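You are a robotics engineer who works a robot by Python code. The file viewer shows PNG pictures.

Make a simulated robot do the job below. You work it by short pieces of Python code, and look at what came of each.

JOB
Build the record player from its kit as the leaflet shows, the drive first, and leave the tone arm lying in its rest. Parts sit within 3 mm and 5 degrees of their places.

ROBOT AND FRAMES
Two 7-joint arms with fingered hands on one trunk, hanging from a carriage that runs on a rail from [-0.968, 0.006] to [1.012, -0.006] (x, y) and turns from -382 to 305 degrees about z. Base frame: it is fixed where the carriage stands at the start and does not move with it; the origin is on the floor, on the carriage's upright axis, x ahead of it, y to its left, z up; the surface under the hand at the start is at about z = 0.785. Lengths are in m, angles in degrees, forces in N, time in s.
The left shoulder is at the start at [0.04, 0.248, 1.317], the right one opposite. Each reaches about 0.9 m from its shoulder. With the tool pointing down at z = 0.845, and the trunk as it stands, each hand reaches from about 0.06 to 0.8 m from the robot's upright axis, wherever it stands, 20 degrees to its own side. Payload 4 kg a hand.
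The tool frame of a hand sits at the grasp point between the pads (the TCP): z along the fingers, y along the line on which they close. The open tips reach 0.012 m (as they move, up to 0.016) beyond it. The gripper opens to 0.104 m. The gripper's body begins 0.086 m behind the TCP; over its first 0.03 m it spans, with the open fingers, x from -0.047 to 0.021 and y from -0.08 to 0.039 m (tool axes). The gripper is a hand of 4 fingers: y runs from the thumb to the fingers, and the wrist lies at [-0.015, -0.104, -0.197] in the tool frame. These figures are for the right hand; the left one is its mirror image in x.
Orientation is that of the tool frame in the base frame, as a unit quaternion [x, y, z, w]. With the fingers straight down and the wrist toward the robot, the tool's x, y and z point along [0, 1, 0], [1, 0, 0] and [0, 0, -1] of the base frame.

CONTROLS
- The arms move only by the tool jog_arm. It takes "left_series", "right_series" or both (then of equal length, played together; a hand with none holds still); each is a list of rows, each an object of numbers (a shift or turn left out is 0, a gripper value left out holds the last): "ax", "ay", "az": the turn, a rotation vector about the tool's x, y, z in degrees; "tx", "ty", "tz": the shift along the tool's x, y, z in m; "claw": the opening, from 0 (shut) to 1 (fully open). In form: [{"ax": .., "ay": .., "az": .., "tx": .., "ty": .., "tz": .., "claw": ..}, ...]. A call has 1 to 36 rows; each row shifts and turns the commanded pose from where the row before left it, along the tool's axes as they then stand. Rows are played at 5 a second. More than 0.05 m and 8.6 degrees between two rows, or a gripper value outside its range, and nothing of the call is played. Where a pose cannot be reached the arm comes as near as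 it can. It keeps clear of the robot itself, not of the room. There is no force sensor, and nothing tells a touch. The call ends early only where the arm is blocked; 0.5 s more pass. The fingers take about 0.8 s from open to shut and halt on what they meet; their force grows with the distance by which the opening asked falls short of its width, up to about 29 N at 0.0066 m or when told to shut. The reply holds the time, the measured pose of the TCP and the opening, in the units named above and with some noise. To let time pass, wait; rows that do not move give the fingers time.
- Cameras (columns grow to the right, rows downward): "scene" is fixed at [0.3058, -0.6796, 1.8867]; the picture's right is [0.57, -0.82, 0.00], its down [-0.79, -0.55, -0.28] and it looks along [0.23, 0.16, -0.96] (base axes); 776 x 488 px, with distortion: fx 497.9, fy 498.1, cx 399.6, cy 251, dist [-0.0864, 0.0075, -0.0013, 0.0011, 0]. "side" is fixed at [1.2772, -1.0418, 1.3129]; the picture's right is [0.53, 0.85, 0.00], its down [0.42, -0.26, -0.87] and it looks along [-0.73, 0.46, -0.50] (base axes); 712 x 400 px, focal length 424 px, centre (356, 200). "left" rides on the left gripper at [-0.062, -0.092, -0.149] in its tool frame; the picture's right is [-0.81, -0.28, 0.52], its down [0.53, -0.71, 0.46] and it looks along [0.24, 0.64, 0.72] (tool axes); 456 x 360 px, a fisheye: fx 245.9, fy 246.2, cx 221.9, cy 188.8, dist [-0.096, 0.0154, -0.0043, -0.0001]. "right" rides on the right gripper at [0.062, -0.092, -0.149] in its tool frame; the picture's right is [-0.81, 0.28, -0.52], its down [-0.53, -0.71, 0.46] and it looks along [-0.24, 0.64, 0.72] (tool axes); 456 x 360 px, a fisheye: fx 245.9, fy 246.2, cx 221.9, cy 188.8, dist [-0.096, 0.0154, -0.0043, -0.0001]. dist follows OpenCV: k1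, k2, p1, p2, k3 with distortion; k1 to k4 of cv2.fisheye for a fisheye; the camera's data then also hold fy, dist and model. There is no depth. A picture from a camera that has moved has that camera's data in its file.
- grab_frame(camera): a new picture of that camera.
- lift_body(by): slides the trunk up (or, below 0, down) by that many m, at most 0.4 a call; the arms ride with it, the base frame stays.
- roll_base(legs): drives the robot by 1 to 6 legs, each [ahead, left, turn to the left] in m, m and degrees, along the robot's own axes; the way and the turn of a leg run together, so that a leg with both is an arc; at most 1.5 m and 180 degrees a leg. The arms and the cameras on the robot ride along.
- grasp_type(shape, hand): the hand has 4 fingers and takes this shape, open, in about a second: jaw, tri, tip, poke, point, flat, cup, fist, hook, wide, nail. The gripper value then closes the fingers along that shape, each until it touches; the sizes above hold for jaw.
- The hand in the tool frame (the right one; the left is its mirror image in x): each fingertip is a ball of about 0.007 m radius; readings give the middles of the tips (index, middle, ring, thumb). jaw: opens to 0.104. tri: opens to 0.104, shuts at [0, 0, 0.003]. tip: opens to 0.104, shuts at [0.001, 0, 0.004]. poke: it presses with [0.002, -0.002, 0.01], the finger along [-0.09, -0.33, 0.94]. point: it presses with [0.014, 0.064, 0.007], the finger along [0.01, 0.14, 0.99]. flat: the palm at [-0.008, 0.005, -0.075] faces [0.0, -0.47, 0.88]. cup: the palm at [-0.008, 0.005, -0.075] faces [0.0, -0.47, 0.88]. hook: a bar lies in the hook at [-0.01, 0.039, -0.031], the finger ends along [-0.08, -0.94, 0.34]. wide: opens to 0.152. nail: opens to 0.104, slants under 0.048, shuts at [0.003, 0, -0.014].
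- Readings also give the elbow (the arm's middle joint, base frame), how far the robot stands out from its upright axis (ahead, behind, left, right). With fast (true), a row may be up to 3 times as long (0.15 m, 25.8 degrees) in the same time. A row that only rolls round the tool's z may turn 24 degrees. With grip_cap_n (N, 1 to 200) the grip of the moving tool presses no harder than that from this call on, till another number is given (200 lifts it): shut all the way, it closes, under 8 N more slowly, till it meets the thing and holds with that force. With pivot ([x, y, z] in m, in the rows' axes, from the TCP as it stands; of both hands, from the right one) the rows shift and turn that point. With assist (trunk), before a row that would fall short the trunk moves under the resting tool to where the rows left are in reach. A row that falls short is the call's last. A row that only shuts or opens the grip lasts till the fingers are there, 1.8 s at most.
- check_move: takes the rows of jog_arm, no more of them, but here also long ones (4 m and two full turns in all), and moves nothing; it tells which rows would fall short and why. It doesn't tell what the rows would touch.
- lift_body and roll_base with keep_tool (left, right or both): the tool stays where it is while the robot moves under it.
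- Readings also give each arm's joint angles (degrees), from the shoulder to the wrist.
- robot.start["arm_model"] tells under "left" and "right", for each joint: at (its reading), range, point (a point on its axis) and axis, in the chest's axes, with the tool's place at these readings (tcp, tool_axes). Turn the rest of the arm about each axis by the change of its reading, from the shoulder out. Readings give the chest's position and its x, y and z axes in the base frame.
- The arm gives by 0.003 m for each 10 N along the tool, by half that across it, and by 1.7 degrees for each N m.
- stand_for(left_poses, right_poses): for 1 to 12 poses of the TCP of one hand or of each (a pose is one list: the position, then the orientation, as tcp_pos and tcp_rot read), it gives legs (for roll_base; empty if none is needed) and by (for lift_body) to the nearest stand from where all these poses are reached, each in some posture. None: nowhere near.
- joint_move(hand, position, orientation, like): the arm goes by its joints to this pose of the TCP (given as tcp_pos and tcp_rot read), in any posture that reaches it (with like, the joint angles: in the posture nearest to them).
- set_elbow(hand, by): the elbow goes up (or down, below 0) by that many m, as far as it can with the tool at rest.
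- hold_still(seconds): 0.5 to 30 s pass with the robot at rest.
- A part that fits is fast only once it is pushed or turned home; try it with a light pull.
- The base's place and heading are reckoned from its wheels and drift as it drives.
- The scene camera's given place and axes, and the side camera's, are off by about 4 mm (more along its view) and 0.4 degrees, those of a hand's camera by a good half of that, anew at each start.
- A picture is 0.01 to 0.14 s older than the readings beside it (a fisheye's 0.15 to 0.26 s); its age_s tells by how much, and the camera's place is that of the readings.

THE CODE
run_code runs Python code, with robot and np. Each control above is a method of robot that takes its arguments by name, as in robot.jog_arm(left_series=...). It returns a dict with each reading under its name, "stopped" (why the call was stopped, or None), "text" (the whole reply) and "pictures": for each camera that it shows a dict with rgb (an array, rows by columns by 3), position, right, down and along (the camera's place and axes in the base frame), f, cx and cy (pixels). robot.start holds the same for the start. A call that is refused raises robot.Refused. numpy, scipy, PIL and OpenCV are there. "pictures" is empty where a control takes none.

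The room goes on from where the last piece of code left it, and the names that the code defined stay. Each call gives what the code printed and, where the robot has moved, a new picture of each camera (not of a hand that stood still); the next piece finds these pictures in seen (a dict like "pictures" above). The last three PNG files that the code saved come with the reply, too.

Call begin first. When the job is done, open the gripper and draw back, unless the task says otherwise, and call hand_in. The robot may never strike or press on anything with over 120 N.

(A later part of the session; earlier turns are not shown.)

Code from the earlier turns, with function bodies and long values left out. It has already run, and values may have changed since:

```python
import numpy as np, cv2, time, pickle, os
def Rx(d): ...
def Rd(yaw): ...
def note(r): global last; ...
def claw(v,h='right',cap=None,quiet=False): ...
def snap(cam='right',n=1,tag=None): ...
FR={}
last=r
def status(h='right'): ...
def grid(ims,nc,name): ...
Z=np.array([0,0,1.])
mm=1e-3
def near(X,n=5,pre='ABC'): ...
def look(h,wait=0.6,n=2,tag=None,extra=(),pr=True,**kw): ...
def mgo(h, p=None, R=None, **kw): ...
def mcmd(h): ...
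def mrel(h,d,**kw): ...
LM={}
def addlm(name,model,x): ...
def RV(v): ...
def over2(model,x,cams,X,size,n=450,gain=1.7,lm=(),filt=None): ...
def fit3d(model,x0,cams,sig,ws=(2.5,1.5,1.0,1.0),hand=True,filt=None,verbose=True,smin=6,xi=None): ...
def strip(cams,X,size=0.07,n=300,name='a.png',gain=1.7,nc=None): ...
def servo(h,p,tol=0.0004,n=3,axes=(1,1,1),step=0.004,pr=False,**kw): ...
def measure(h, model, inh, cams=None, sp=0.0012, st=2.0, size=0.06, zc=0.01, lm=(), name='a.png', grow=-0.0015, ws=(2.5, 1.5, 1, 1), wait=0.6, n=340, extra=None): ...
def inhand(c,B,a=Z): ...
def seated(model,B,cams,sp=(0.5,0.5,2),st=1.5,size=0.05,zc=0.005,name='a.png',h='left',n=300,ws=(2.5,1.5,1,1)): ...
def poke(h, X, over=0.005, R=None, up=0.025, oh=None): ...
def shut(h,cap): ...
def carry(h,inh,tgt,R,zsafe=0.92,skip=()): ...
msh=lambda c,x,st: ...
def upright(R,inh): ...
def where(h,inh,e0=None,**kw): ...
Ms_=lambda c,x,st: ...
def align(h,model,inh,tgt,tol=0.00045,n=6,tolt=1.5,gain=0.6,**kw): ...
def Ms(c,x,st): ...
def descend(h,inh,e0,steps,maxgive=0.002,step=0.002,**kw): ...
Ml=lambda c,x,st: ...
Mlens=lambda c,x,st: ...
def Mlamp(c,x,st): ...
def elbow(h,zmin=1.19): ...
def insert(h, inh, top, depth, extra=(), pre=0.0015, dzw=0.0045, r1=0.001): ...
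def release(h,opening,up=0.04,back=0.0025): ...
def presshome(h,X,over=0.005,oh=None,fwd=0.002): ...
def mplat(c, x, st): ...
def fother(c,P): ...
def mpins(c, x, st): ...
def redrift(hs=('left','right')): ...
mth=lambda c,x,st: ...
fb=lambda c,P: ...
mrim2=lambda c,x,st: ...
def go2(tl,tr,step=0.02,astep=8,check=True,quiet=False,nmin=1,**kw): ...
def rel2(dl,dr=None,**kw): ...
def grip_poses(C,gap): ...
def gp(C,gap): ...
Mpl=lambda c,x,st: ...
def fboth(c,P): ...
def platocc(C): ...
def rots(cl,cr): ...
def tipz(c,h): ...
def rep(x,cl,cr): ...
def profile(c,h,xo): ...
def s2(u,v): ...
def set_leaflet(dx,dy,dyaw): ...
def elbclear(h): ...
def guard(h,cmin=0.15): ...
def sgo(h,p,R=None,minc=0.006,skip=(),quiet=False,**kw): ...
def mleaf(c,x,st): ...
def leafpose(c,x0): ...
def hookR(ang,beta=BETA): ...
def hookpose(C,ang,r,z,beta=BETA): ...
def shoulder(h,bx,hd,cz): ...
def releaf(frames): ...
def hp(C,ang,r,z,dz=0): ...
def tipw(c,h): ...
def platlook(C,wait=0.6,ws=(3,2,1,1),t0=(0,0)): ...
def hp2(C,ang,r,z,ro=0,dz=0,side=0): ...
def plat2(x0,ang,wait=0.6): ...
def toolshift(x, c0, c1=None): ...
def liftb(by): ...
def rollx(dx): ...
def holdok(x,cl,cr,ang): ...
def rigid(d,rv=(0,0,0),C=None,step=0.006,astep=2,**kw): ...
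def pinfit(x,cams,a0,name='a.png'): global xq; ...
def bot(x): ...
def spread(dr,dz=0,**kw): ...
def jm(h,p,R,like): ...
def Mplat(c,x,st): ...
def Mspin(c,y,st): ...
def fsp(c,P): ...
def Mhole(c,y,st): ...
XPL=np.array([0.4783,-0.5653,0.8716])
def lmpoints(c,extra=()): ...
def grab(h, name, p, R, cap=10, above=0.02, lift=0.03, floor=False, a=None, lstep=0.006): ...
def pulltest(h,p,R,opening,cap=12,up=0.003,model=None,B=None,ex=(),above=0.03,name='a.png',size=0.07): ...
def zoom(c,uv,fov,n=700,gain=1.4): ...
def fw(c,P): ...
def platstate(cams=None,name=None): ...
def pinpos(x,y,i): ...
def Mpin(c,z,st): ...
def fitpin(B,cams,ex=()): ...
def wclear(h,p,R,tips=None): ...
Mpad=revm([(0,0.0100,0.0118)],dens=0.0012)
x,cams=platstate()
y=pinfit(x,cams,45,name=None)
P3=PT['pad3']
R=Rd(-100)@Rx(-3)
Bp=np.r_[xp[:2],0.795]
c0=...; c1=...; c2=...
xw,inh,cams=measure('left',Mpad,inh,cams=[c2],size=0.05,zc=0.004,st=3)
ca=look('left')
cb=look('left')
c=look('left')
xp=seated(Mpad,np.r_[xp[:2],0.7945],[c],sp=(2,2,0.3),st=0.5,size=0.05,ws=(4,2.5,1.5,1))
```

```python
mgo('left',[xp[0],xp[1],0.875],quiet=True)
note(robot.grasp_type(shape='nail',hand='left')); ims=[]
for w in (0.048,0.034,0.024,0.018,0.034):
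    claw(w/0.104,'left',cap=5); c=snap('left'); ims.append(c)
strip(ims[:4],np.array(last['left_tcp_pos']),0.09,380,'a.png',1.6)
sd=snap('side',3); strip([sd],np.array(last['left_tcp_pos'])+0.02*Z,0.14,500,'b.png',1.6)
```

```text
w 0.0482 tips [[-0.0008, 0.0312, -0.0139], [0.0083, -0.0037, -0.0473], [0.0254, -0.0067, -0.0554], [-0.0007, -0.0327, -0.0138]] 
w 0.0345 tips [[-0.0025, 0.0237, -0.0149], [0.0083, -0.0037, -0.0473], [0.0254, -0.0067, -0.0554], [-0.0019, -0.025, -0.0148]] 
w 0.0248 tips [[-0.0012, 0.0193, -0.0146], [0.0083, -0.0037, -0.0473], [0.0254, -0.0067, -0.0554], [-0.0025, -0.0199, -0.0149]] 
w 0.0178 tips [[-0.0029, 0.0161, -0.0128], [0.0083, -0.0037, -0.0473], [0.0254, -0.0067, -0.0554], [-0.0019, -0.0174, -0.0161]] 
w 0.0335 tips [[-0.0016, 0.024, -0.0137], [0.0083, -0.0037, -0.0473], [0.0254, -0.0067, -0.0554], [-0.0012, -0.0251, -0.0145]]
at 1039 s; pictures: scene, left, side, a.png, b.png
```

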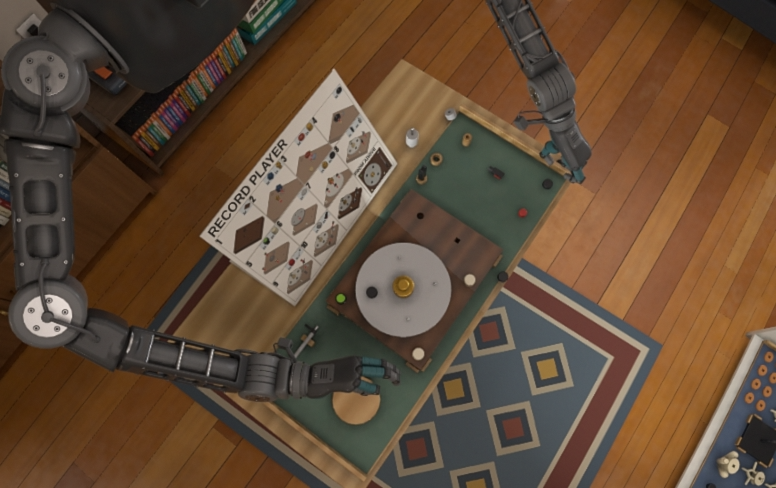

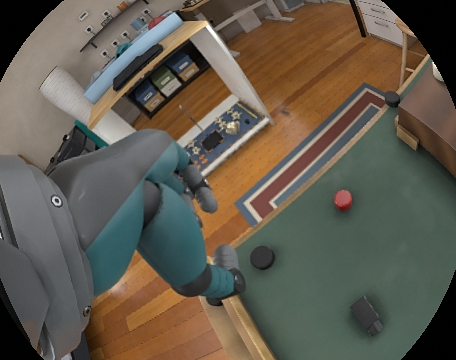

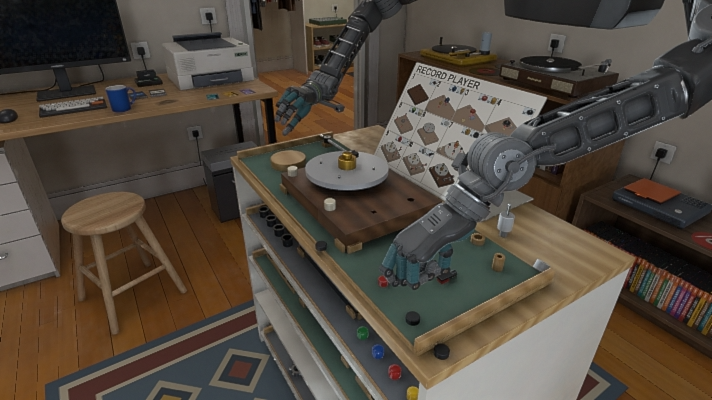

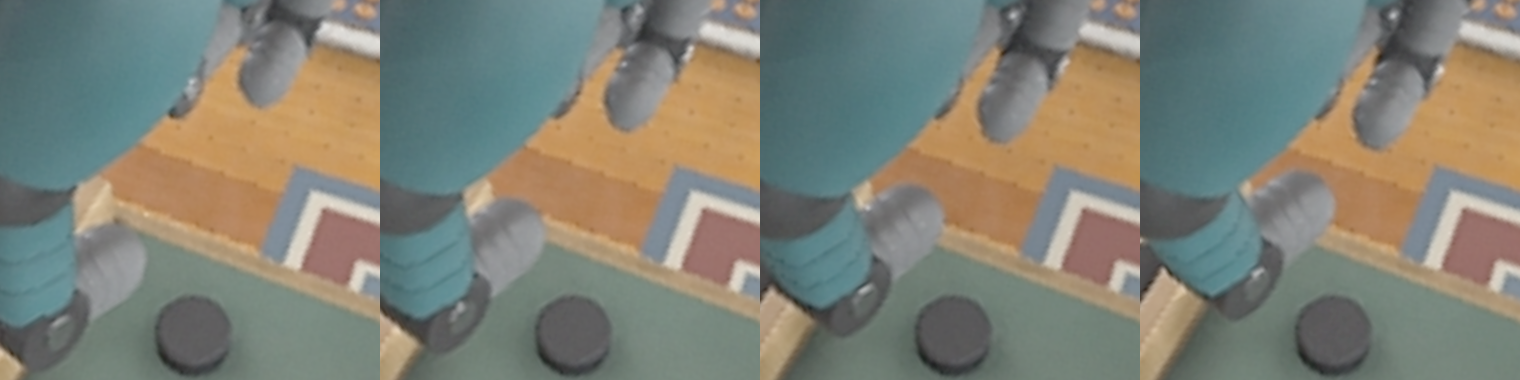

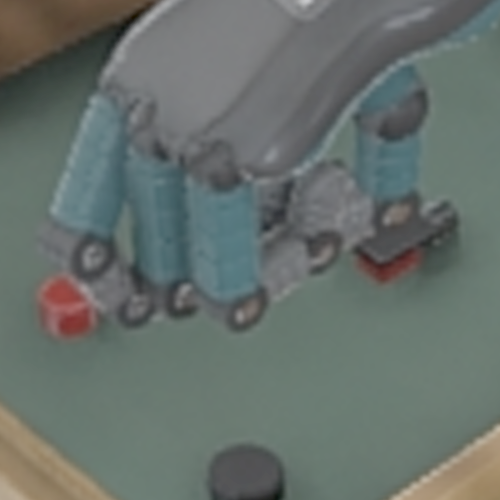

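```python
NM=np.array([-0.0017,-0.0005,-0.0145])
def touchdown(h,p,R,z0,n=6,dz=0.001,thr=0.0009,above=0.02):
    # xy servoed at z0, then down in small steps until the arm gives
    q=np.r_[p[:2],z0]; mgo(h,q+above*Z,R,step=0.015,quiet=True); c=look(h,pr=False); e=c['tool'][0]-c['cmd'][0]
    mgo(h,q-e+0.002*Z,step=0.008,quiet=True); c=servo(h,q,tol=0.0006,n=3); e0=c['tool'][0]-c['cmd'][0]
    for i in range(n):
        mrel(h,[0,0,-dz],step=0.002,quiet=True,check=False); c=look(h,pr=False); g=c['tool'][0]-c['cmd'][0]-e0
        print('  z %.4f'%c['tool'][0][2],'give',(g*1e3).round(1),'xy',((c['tool'][0]-q)[:2]*1e3).round(1),last[h+'_fingertips'][0],last[h+'_fingertips'][3])
        if g[2]>thr: break
    return c
R=Rd(-120); Bp=np.r_[xp[:2],0.795]
p=Bp-R@NM
mgo('left',np.r_[p[:2],0.85],R,quiet=True)
c0=touchdown('left',p,R,0.7925,n=7)
strip([c0],np.r_[Bp[:2],0.80],0.07,500,'b.png',1.7)
```

```text
l516 servo err [-0.08 -0.13  0.02] (117, 0, 0.1)
  z 0.7914 give [ 0.2 -0.1 -0.1] xy [ 0.1 -0.2] [-0.0016, 0.024, -0.0137] [-0.0012, -0.0251, -0.0145]
  z 0.7906 give [-0.   0.1  0. ] xy [-0.1  0. ] [-0.0016, 0.024, -0.0137] [-0.0012, -0.0251, -0.0145]
  z 0.7895 give [-0.2  0.2 -0. ] xy [-0.3  0.1] [-0.0016, 0.024, -0.0137] [-0.0012, -0.0251, -0.0145]
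  z 0.7888 give [ 0.1 -0.   0.3] xy [ 0.  -0.2] [-0.0016, 0.024, -0.0137] [-0.0012, -0.0251, -0.0145]
  z 0.7890 give [-0.1 -0.4  1.4] xy [-0.2 -0.6] [-0.0016, 0.024, -0.0137] [-0.0009, -0.0245, -0.0148]
at 1050 s; pictures: scene, left, side, b.png
```

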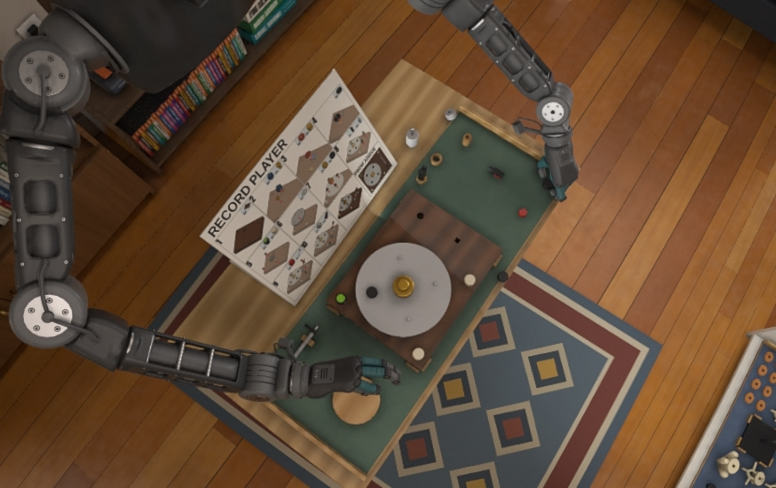

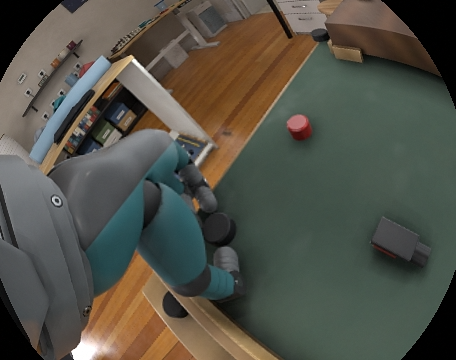

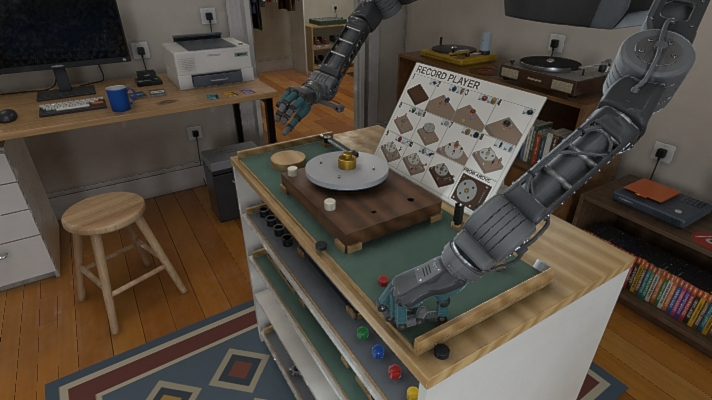

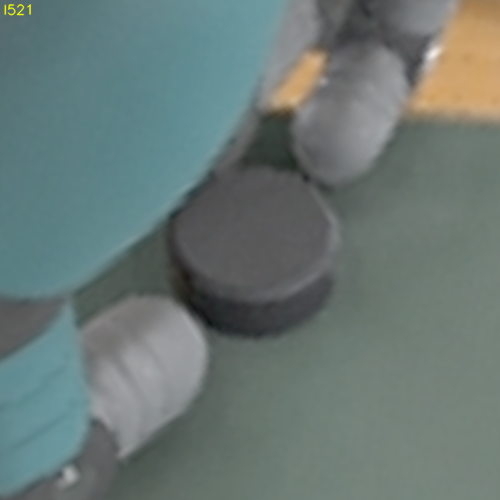

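```python
mrel('left',[0,0,0.0005],quiet=True,check=False)
shut('left',6); c1=look('left',wait=0)
mrel('left',[0,0,0.014],step=0.004,quiet=True); c2=look('left'); print(last['left_width'],last['left_fingertips'])
inh=inhand(c1,Bp); print(np.round(inh[0]*1e3,1))
xw,inh,cams=measure('left',Mpad,inh,cams=[c2],size=0.05,zc=0.004,st=3)
strip([c0,c1,c2],lambda c:c['tool'][0]+0.012*Z,0.06,400,'b.png',1.7)
```

```text
shut 0.0188 [[-0.0022, 0.0155, -0.014], [0.0094, -0.0043, -0.0572], [0.025, -0.0058, -0.0647], [-0.0024, -0.0182, -0.0148]]
l522 tool [ 0.8988 -0.6945  0.7884] -cmd [-0.1  -1.82  0.21] [ 0.18  0.06 -0.13] -avg [ 0.23 -0.39  0.35] q (121, 0, 0.12)
l523 tool [ 0.8983 -0.6934  0.8021] -cmd [-0.55 -0.77 -0.1 ] [ 0.26  0.01 -0.11] -avg [ 0.88 -0.68  0.26] q (168, 0, 0.11)
0.0182 [[-0.0022, 0.0155, -0.014], [0.0089, -0.0031, -0.0584], [0.0254, -0.0047, -0.0647], [-0.0024, -0.0182, -0.0148]]
[-1.4 -0.5 -6.6]
  fit n [45] med 0.22
l523 part [ 0.8973 -0.6916  0.8084] tilt [-1.7  3.9] in hand [-1.8 -1.1 -6.3] tool-cmd [-0.5 -0.8 -0.1] [(168, 0, 0.11)]
at 1054 s; pictures: scene, left, side, a.png, b.png
```

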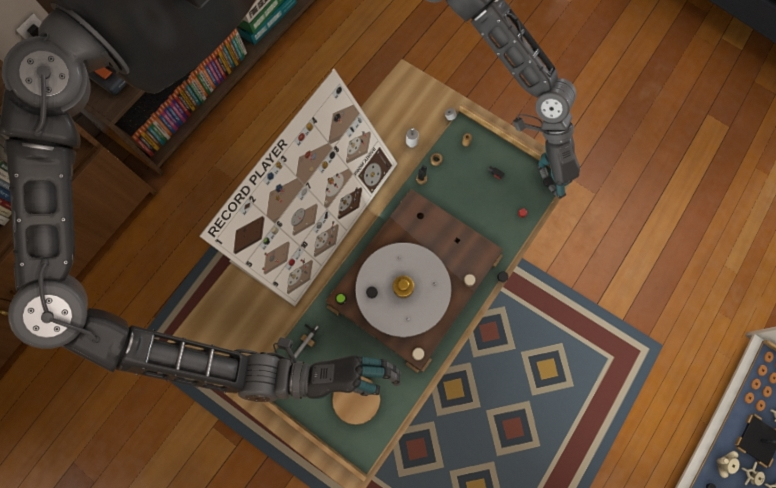

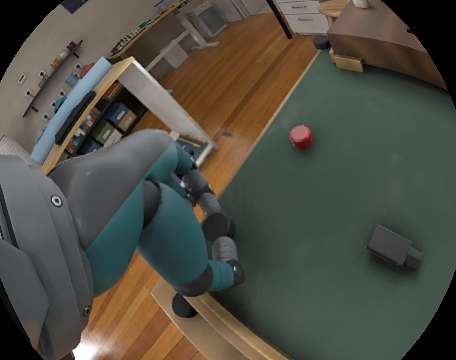

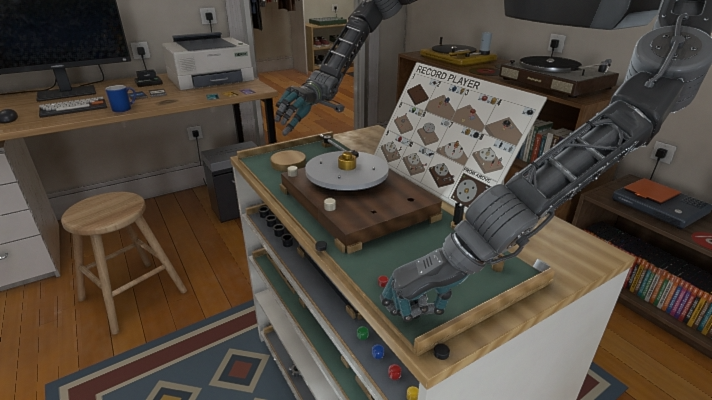

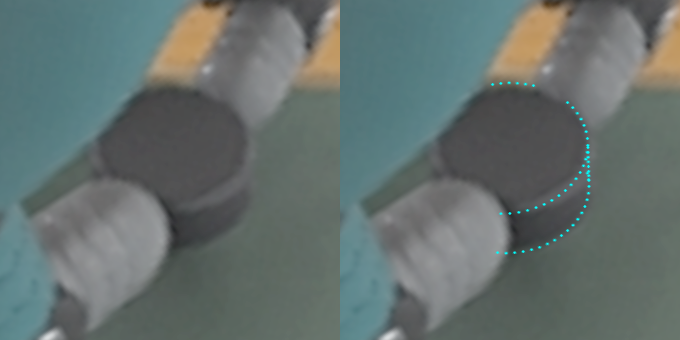

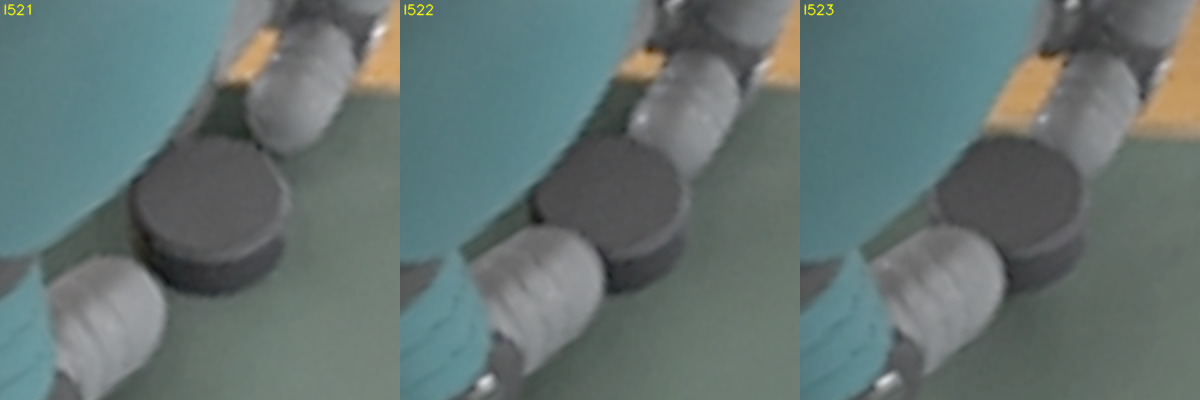

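```python
inh=((inh[0]+inhand(c1,Bp)[0])/2,inhand(c1,Bp)[1])
mgo('left',np.r_[mcmd('left')[0][:2],0.925],step=0.02,quiet=True)
R=Rd(-94); PB=pinpos(x,y,2); print(PB,wclear('left',PB-R@inh[0],R))
sgo('left',[0.66,-0.62,0.925],Rd(-105),quiet=True)
carry('left',inh,PB+0.03*Z,R,zsafe=0.925)
ex=[(PB+0.034*Z,0.016)]
cams=[look('left',pr=False,extra=ex),look('right',wait=0,pr=False,extra=ex)]
x,_=platstate(cams); pb=fitpin(PB,cams,ex)
xw,inh2,cams=measure('left',Mpad,inh,cams=cams,size=0.07,zc=-0.01,st=3,extra=ex,lm=(lambda c:Mpin(c,pb,None),))
```

```text
[ 0.4302 -0.6095  0.8709] 0.0098
L t 1062.3 pos [ 0.432  -0.612   0.8942] err [ 0.3 -1.1 -0.2] rot [ 0.   0.1 -0. ] w 0.0186 q [63, -15, -89, 42, 30, -59, 70] chz 1.3279 elbz 1.1888 clr 0.168 
platter [ 0.4784 -0.5642  0.8716] [-1.19 -0.68]
pin [ 0.4306 -0.6096  0.8716] d [ 0.47 -0.11  0.73]
  fit n [49, 54] med 0.2
l524 part [ 0.4303 -0.6103  0.9004] tilt [-0.3  0.4] in hand [-1.9 -1.4 -6.6] tool-cmd [ 0.3 -1.3 -0.7] [(227, 0, 0.08), (142, 0, 0.07)]
at 1063 s; pictures: scene, left, side, a.png
```

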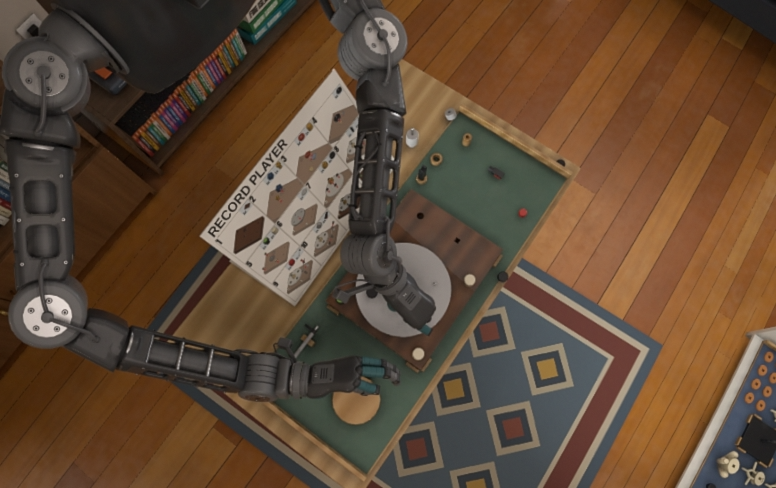

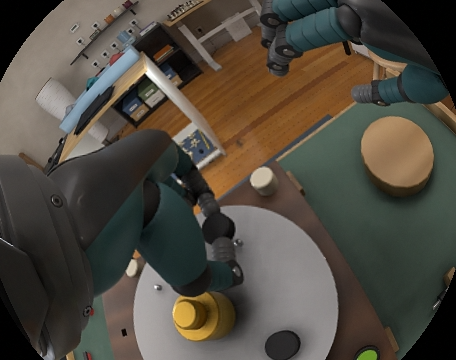

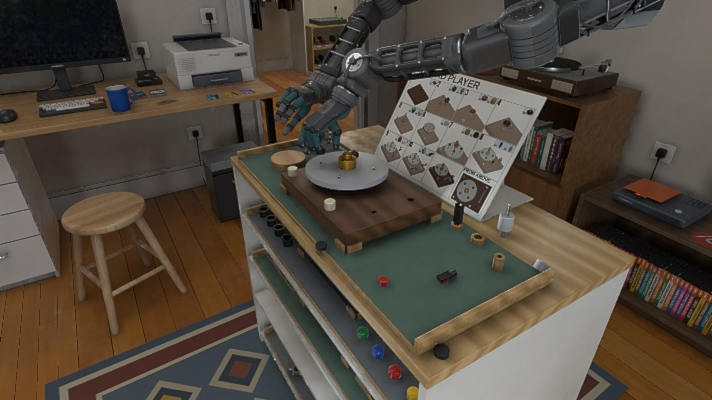

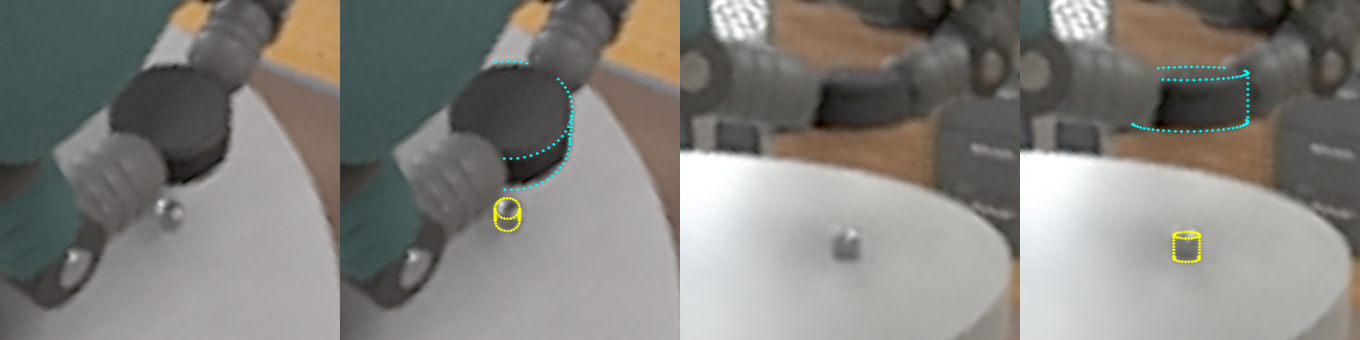

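```python
def padinsert(xw,inh2,pb,x):
    addlm('platter_in',Mplat,x)
    mrel('left',pb+0.009*Z-xw[:3],step=0.005,quiet=True); ex=[(pb+0.012*Z,0.016)]
    xw,inh2,cams=measure('left',Mpad,inh2,size=0.05,zc=0.0,st=2,sp=0.0006,extra=ex,lm=(lambda c:Mpin(c,pb,None),),name='b.png')
    e0,ok,c,c2=insert('left',inh2,pb+0.006*Z,0.006,extra=ex,pre=0.0008,dzw=0.0048,r1=0.0008); print(ok)
    LM.pop('platter_in',None)
    xw,inh3,cams=measure('left',Mpad,inh2,size=0.05,zc=0.0,st=3,extra=ex,lm=(lambda c:Mpin(c,pb,None),))
    print('above platter',round((xw[2]-pb[2])*1e3,1))
    return xw,inh3,e0,ex
xw,inh3,e0,ex=padinsert(xw,inh2,pb,x)
```

```text
fit n [46, 59] med 0.25
l526 part [ 0.4317 -0.6096  0.8814] tilt [0.8 0.2] in hand [-1.9 -1.6 -6.7] tool-cmd [ 1.5 -1.6  0.1] [(245, 0, 0.09), (180, 0, 0.08)]
l530 align err [-0.04  0.23 -0.21] tilt [0.8 0.3] (237, 0, 0.1)
l531 part(if not slipped) [ 0.4295 -0.6095  0.874 ] give [-1.1  0.   0.6]
True
  fit n [47, 66] med 0.18
l532 part [ 0.4294 -0.6099  0.8737] tilt [0.6 0.4] in hand [-1.9 -1.4 -6.5] tool-cmd [ 0.3 -1.4 -0.4] [(200, 0, 0.1), (141, 0, 0.07)]
above platter 2.0
at 1074 s; pictures: scene, left, side, b.png, a.png
```

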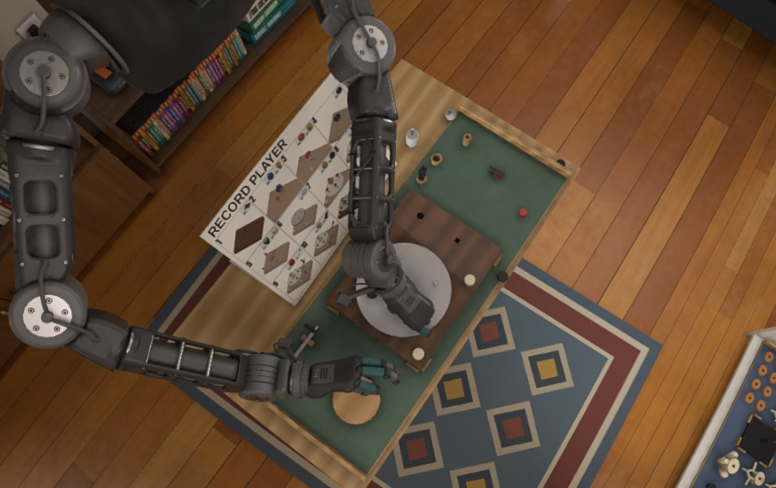

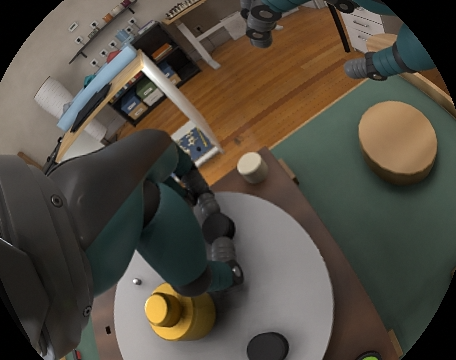

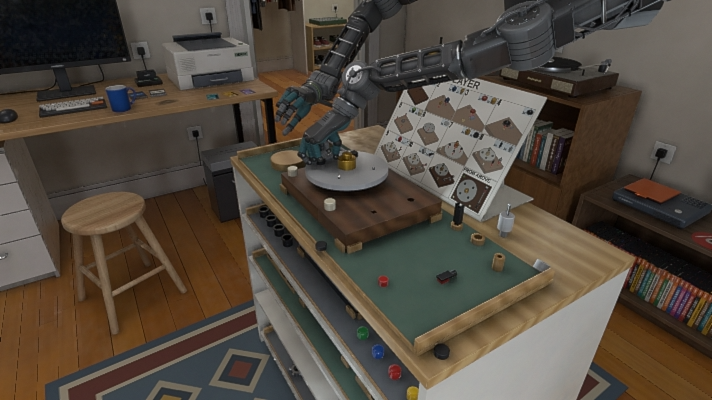

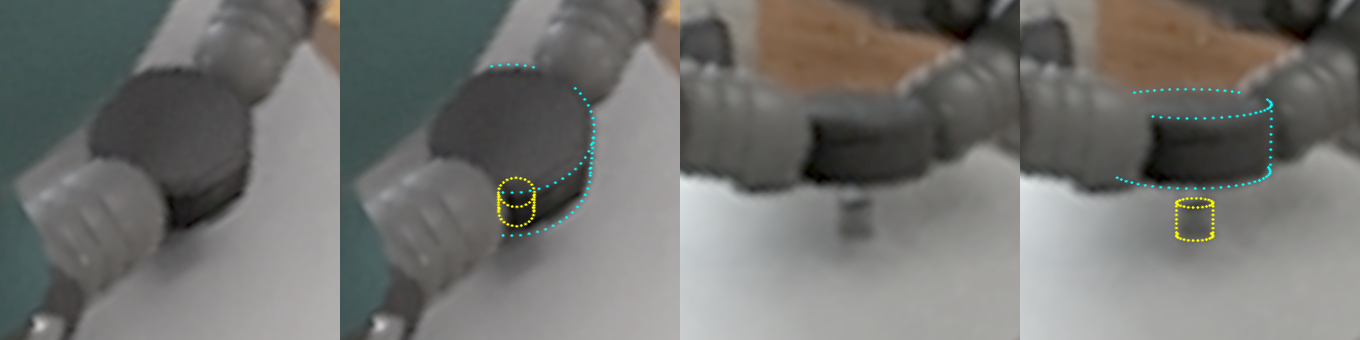

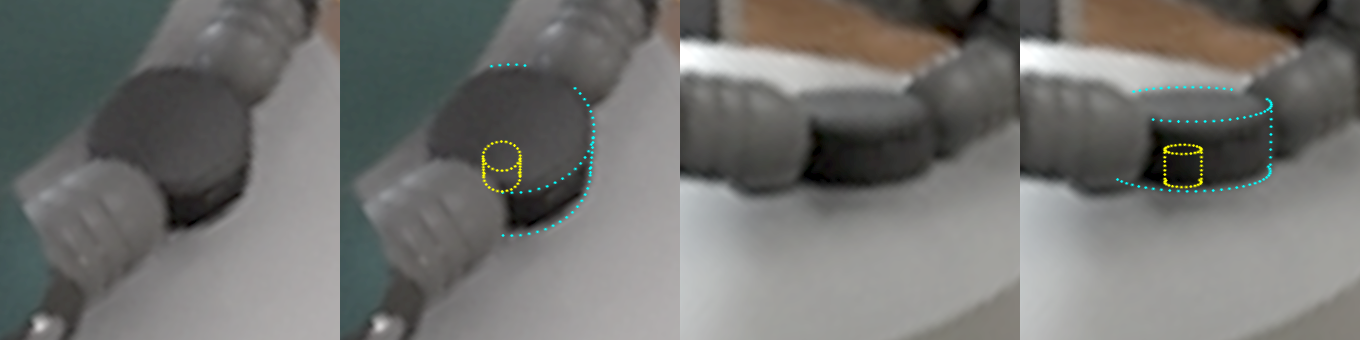

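```python
cams=[FR['l532'],FR['r533']]
def platfit(cams,x0=None,name=None):
    x0=np.r_[XPL,0,0] if x0 is None else x0
    best=None
    x=fit3d(Mplat,np.r_[XPL,0,0],cams,[1*mm]*3+[3,3],filt=fw,verbose=False,ws=(6,4,2.5,1.5,1),xi=x0); print('platter',x[:3],x[3:].round(2))
    if name: grid(over2(Mplat,x,cams,x[:3],0.24,n=400,gain=1.2,filt=fw),2*len(cams),name)
    return x
x1=platfit(cams,x,'a.png')
n_=RV([x1[3],x1[4],0])@Z; print('pad bottom above platter',((xw[:3]-x1[:3])@n_*1e3).round(1))
```

```text
platter [ 0.4783 -0.5644  0.8717] [-0.24 -0.44]
pad bottom above platter 2.1
at 1074 s; pictures: a.png
```

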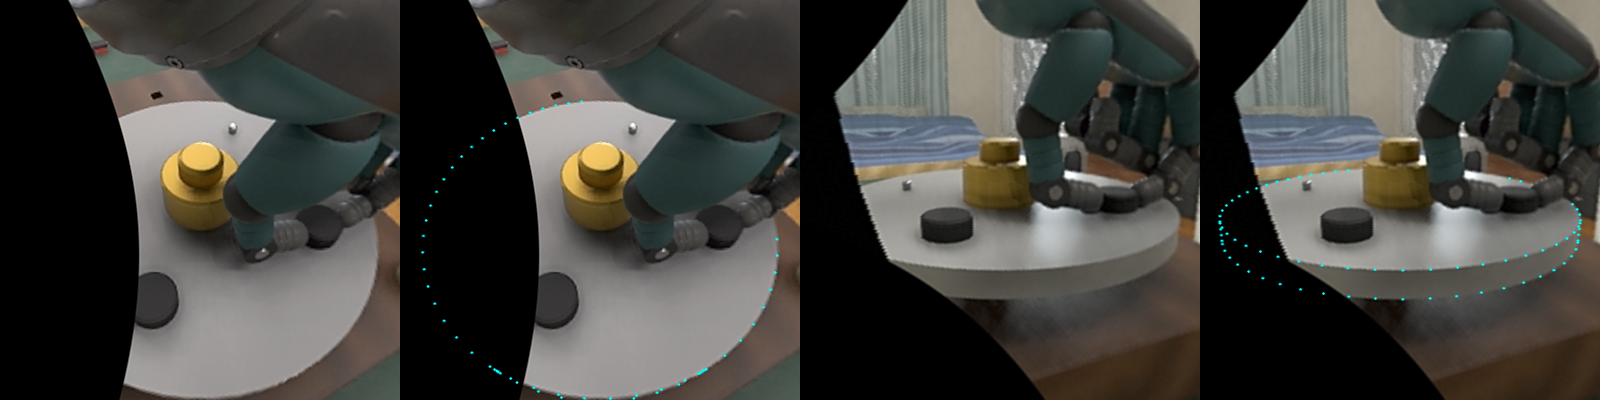

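```python
def padfinish(pb,inh3,e0,ex,opening=0.034,Rp=None,dz=0.002):
    c,g=descend('left',inh3,e0,[dz],extra=ex)
    release('left',opening,up=0.05,back=0.0005)
    note(robot.grasp_type(shape='poke',hand='left'))
    if Rp is not None: mgo('left',None,Rp,quiet=True)
    cams=[look('left',pr=False),look('right',wait=0,pr=False)]; x1=platfit(cams)
    xs=seated(Mpad,pb,cams,size=0.05,zc=0.004,sp=(1,1,2),name='b.png'); n_=RV([x1[3],x1[4],0])@Z; hgt=(xs[:3]-x1[:3])@n_; print('above platter',round(hgt*1e3,1))
    if hgt>0.003 or np.abs(xs[3:]).max()>8: raise RuntimeError('pad not down')
    R=mcmd('left')[1]
    o=poke('left',xs[:3]+0.010*Z+0.0035*R[:,1],over=0.0075,oh='right'); mrel('left',[0,0,0.02],quiet=True)
    cams=[look('left',pr=False),look('right',wait=0,pr=False)]; x1=platfit(cams); xs=seated(Mpad,xs[:3],cams,size=0.05,zc=0.004,sp=(1.5,1.5,2),ws=(4,2.5,1.5,1))
    n_=RV([x1[3],x1[4],0])@Z; d=xs[:3]-x1[:3]; print('above platter',round(d@n_*1e3,1),'r',round(np.hypot(*d[:2])*1e3,1),'ang',round(np.degrees(np.arctan2(d[1],d[0])),1))
    strip([o],xs[:3]+0.005*Z,0.06,300,'c.png',1.5)
    return x1,xs
x,xs=padfinish(pb,inh3,e0,ex)
```

```text
l534 part(if not slipped) [ 0.43   -0.6104  0.872 ] give [-0.6 -0.7  0.7]
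platter [ 0.4782 -0.5645  0.8715] [-0.75 -0.83]
seated [ 0.4299 -0.6102  0.8714] d [-0.7  -0.54 -0.23] tilt [0.4 0.2]
above platter -0.1
press: tool-p [-2.4 -0.3 -3.7] give [-2.4 -0.3  3.8] [-0.003, -0.0014, 0.0017]
platter [ 0.4779 -0.5648  0.8716] [-0.01 -1.53]
seated [ 0.4286 -0.6091  0.8704] d [-1.37  1.09 -1.  ] tilt [ 0.8 -0.3]
above platter 0.0 r 66.3 ang -138.1
at 1089 s; pictures: scene, left, side, b.png, a.png, c.png
```

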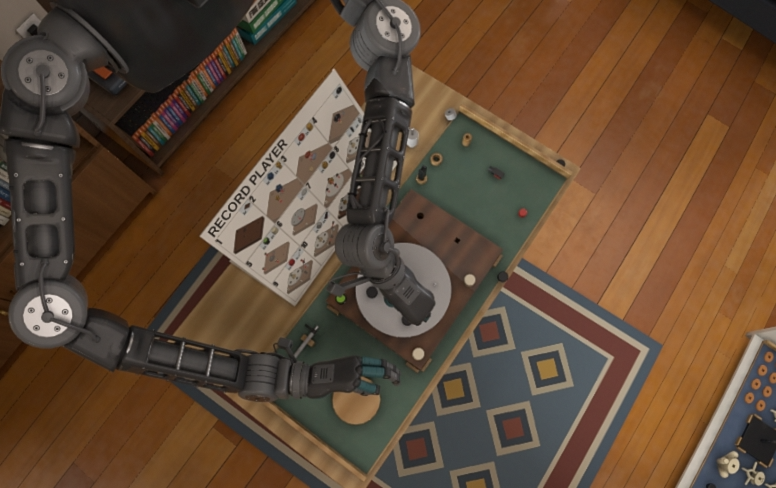

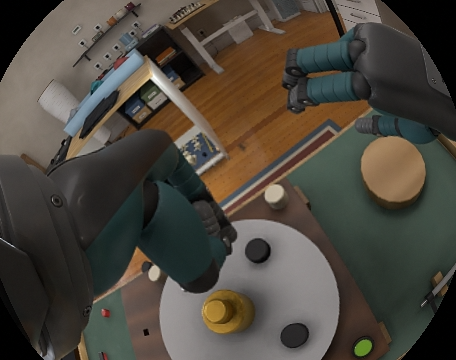

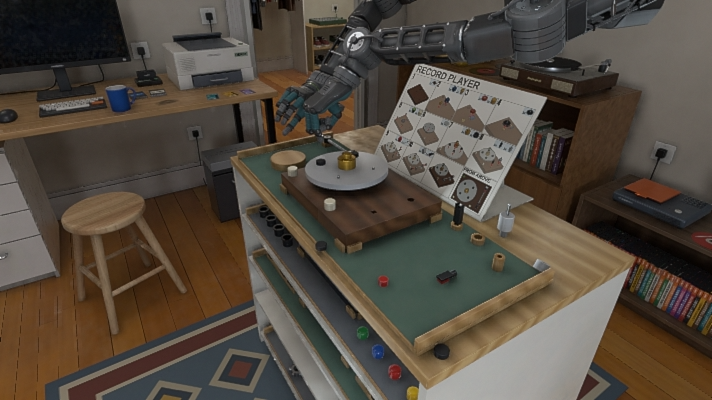

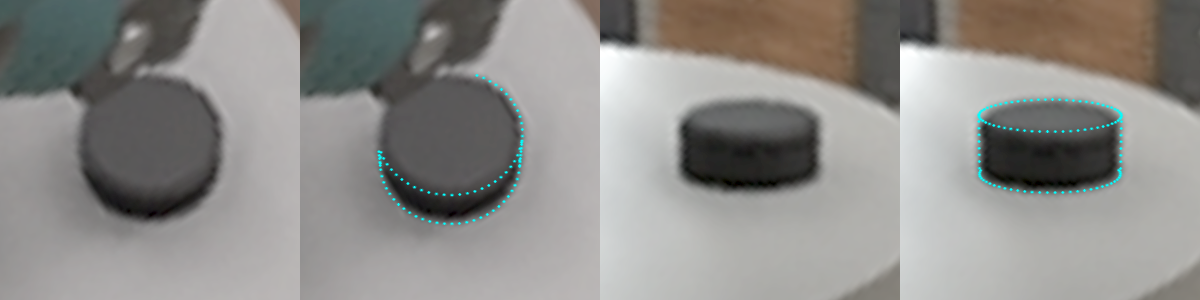

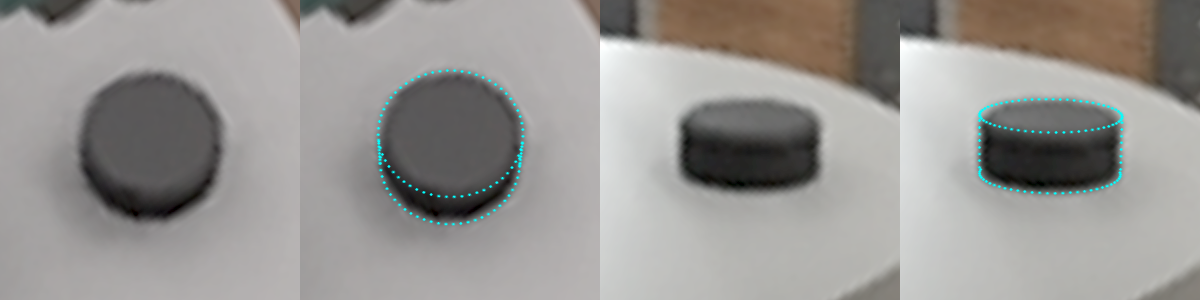

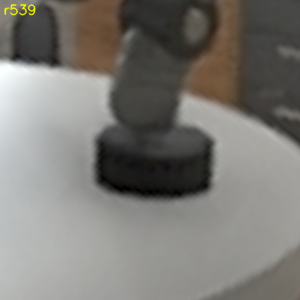

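```python
note(robot.grasp_type(shape='nail',hand='left')); claw(0.034/0.104,'left',cap=6,quiet=True)
R=mcmd('left')[1]; p=np.r_[(xs[:3]-R@NM)[:2],xs[2]-0.0052]
c0,c1,_=grab('left','',p,R,cap=6,above=0.025,lift=0); o1=look('right',wait=0,pr=False,extra=ex); e0=c1['tool'][0]-c1['cmd'][0]
mrel('left',[0,0,0.004],step=0.001,quiet=True,check=False); c2=look('left',pr=False,extra=ex); o2=look('right',wait=0,pr=False,extra=ex)
print('pull give',((c2['tool'][0]-c2['cmd'][0]-e0)*1e3).round(1),last['left_width'])
x1=platfit([c2,o2]); 
strip([o1,o2,c1,c2],xs[:3]+0.005*Z,0.06,380,'a.png',1.4)
```

```text
l544 servo err [ 0.96 -0.39 -0.63] (197, 0, 0.1)
l545 tool [ 0.4308 -0.6098  0.8654] -cmd [ 1.   -1.68  0.02] [-0.07  0.13  0.06] -avg [ 0.4  -0.32  0.28] q (196, 0, 0.12)
shut 0.0168 [[-0.003, 0.0153, -0.0131], [0.0092, -0.0036, -0.0566], [0.0257, -0.0056, -0.0638], [-0.0029, -0.0177, -0.0146]]
w 0.0168 [[-0.003, 0.0153, -0.0131], [0.0094, -0.0029, -0.0583], [0.0252, -0.0049, -0.0645], [-0.0029, -0.0177, -0.0146]]
pull give [ 0.4  0.2 -1.4] 0.0162
platter [ 0.4785 -0.5639  0.8716] [-1.02 -0.61]
at 1102 s; pictures: scene, left, side, a.png
```

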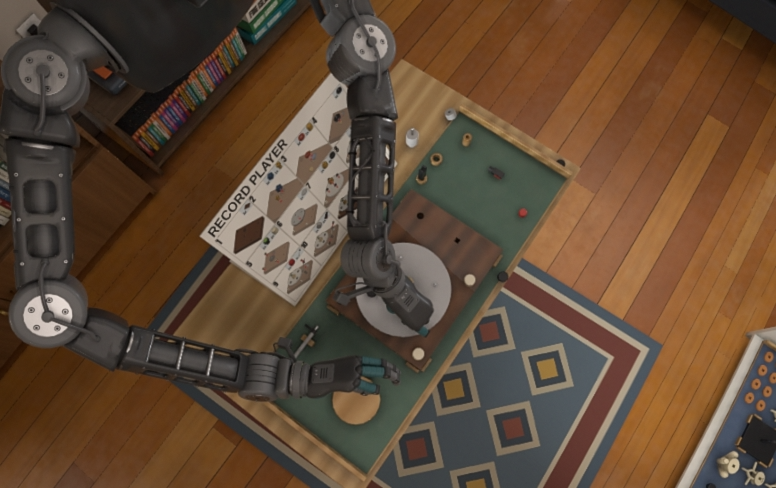

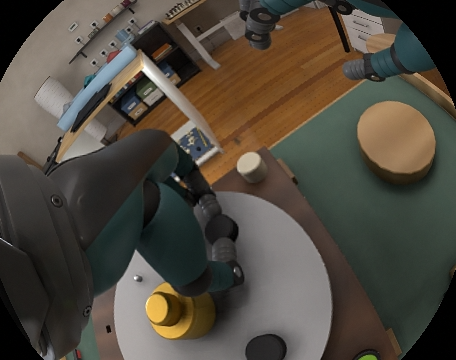

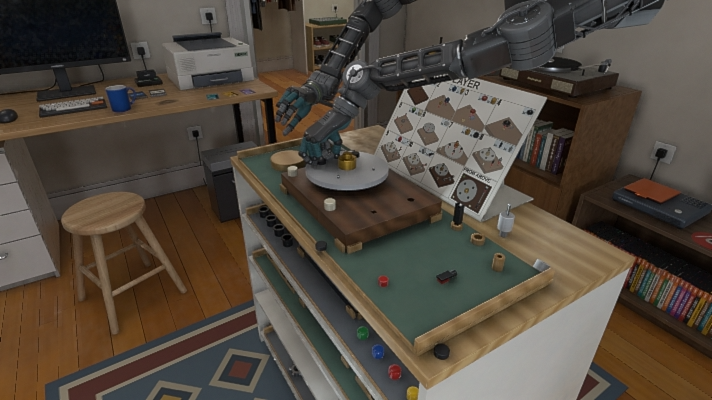

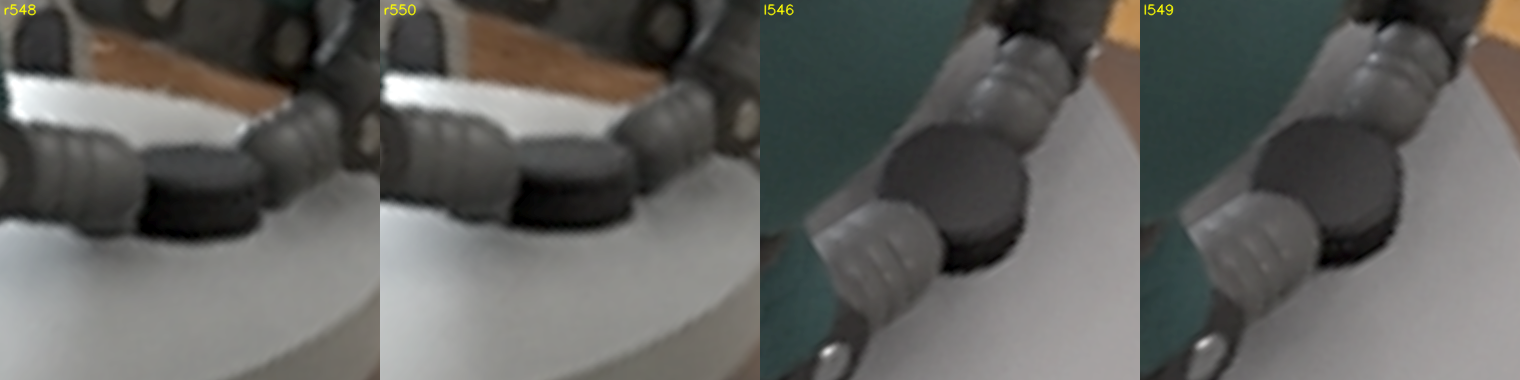

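```python
mrel('left',[0,0,-0.0035],step=0.002,quiet=True,check=False); claw(0.034/0.104,'left',cap=6,quiet=True); mrel('left',[0,0,0.06],step=0.01,quiet=True)
sgo('left',[0.56,-0.60,0.935],Rd(-105),quiet=True)
x,cams=platstate(); y=pinfit(x,cams,42,name=None)
sgo('left',[0.665,-0.715,0.925],Rd(-100),quiet=True); mgo('left',[0.665,-0.735,0.885],step=0.02,quiet=True); ca=look('left')
sgo('left',[0.665,-0.735,0.90],Rd(-150),quiet=True); cb=look('left'); status('left')
P1=np.array([0.643,-0.724,0.803])
strip([ca,cb,snap('side',3),snap('scene',3)],P1,0.09,380,'a.png',1.7)
```

```text
platter [ 0.4779 -0.5644  0.8717] [-0.5  -1.51]
  fit n [62, 80] med 0.31
pins r 0.0654 ang 40.64 h 0.0053 rad 0.0024
l553 tool [ 0.6661 -0.7368  0.8838] -cmd [ 1.1  -1.8  -1.21] [ 0.11 -0.2  -0.17] -avg [ 0.2  -0.87  0.16] q (221, 0, 0.05)
Traceback (most recent call last):
  File "code162", line 5, in <module>
    sgo('left',[0.665,-0.735,0.90],Rd(-150),quiet=True); cb=look('left'); status('left')
    ~~~^^^^^^^^^^^^^^^^^^^^^^^^^^^^^^^^^^^^^^^^^^^^^^^^
  File "code89", line 23, in sgo
    mgo(h,p0+(p-p0)*i/N,R0_@Rot.from_rotvec(dv*i/N).as_matrix(),quiet=True,**kw); guard(h)
    ~~~^^^^^^^^^^^^^^^^^^^^^^^^^^^^^^^^^^^^^^^^^^^^^^^^^^^^^^^^^^^^^^^^^^^^^^^^^
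  File "code14", line 17, in go
    raise RuntimeError('CHECK: '+c['text'])
RuntimeError: CHECK: left hand would fall short: row 2 (row 2: the arm is stretched; short by 0.002 m and 7.0 degrees; the last pose is in reach with the trunk moved by -0.05 m; with assist the robot looks for a place from which the rows are in reach)
left fingertips at the last pose, as now bent (base frame): [[0.645, -0.75, 0.909], [0.674, -0.742, 0.944], [0.686, -0.753, 0.952], [0.684, -0.72, 0.911]]
at 1114 s; pictures: scene, left, side
```

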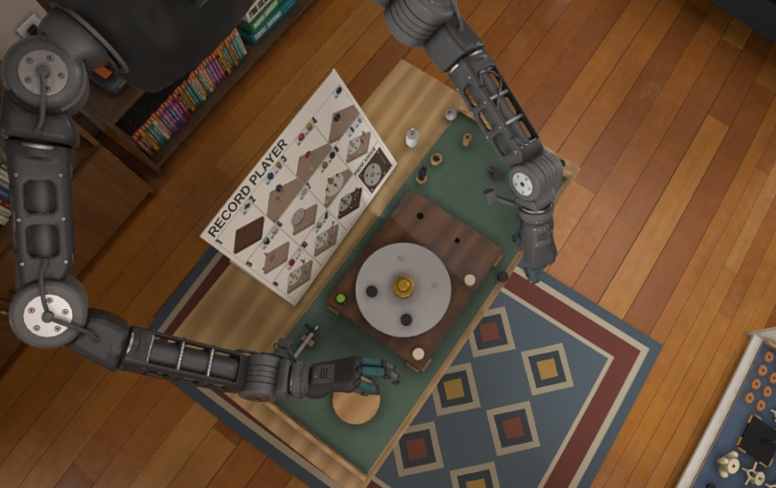

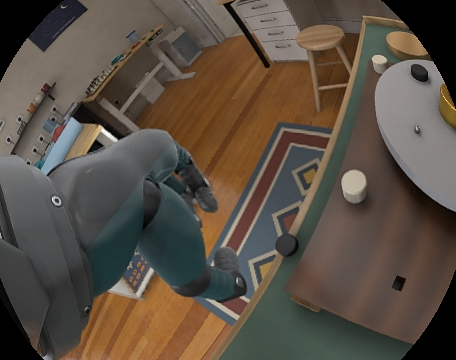

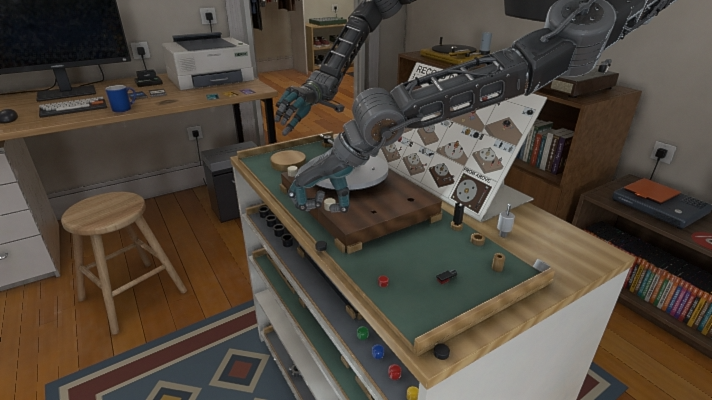

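```python
status('left'); cb=look('left')
P1=np.array([0.643,-0.724,0.803]); sdn=snap('side',3); scn=snap('scene',3)
strip([ca,cb,sdn,scn],P1,0.09,380,'a.png',1.7)
ks=near(P1,6); print(ks)
strip([FR[k] for k in ['l497','l513','l523','l343','l361','l381']],P1,0.07,260,'b.png',1.7)
```

```text
L t 1114.4 pos [ 0.6651 -0.7365  0.8917] err [ 0.1 -1.  -1.9] rot [ 0.   0.  -0.1] w 0.0329 q [64, 4, -70, 26, 80, -40, -26] chz 1.3289 elbz 1.1969 clr 0.214 
l554 tool [ 0.6653 -0.7368  0.8919] -cmd [ 0.34 -1.79 -1.66] [-0.09  0.   -0.08] -avg [ 0.18 -0.52  0.07] q (303, 0, 0.06)
['A6', 'A7', 'B0']
at 1115 s; pictures: scene, side, a.png, b.png
```

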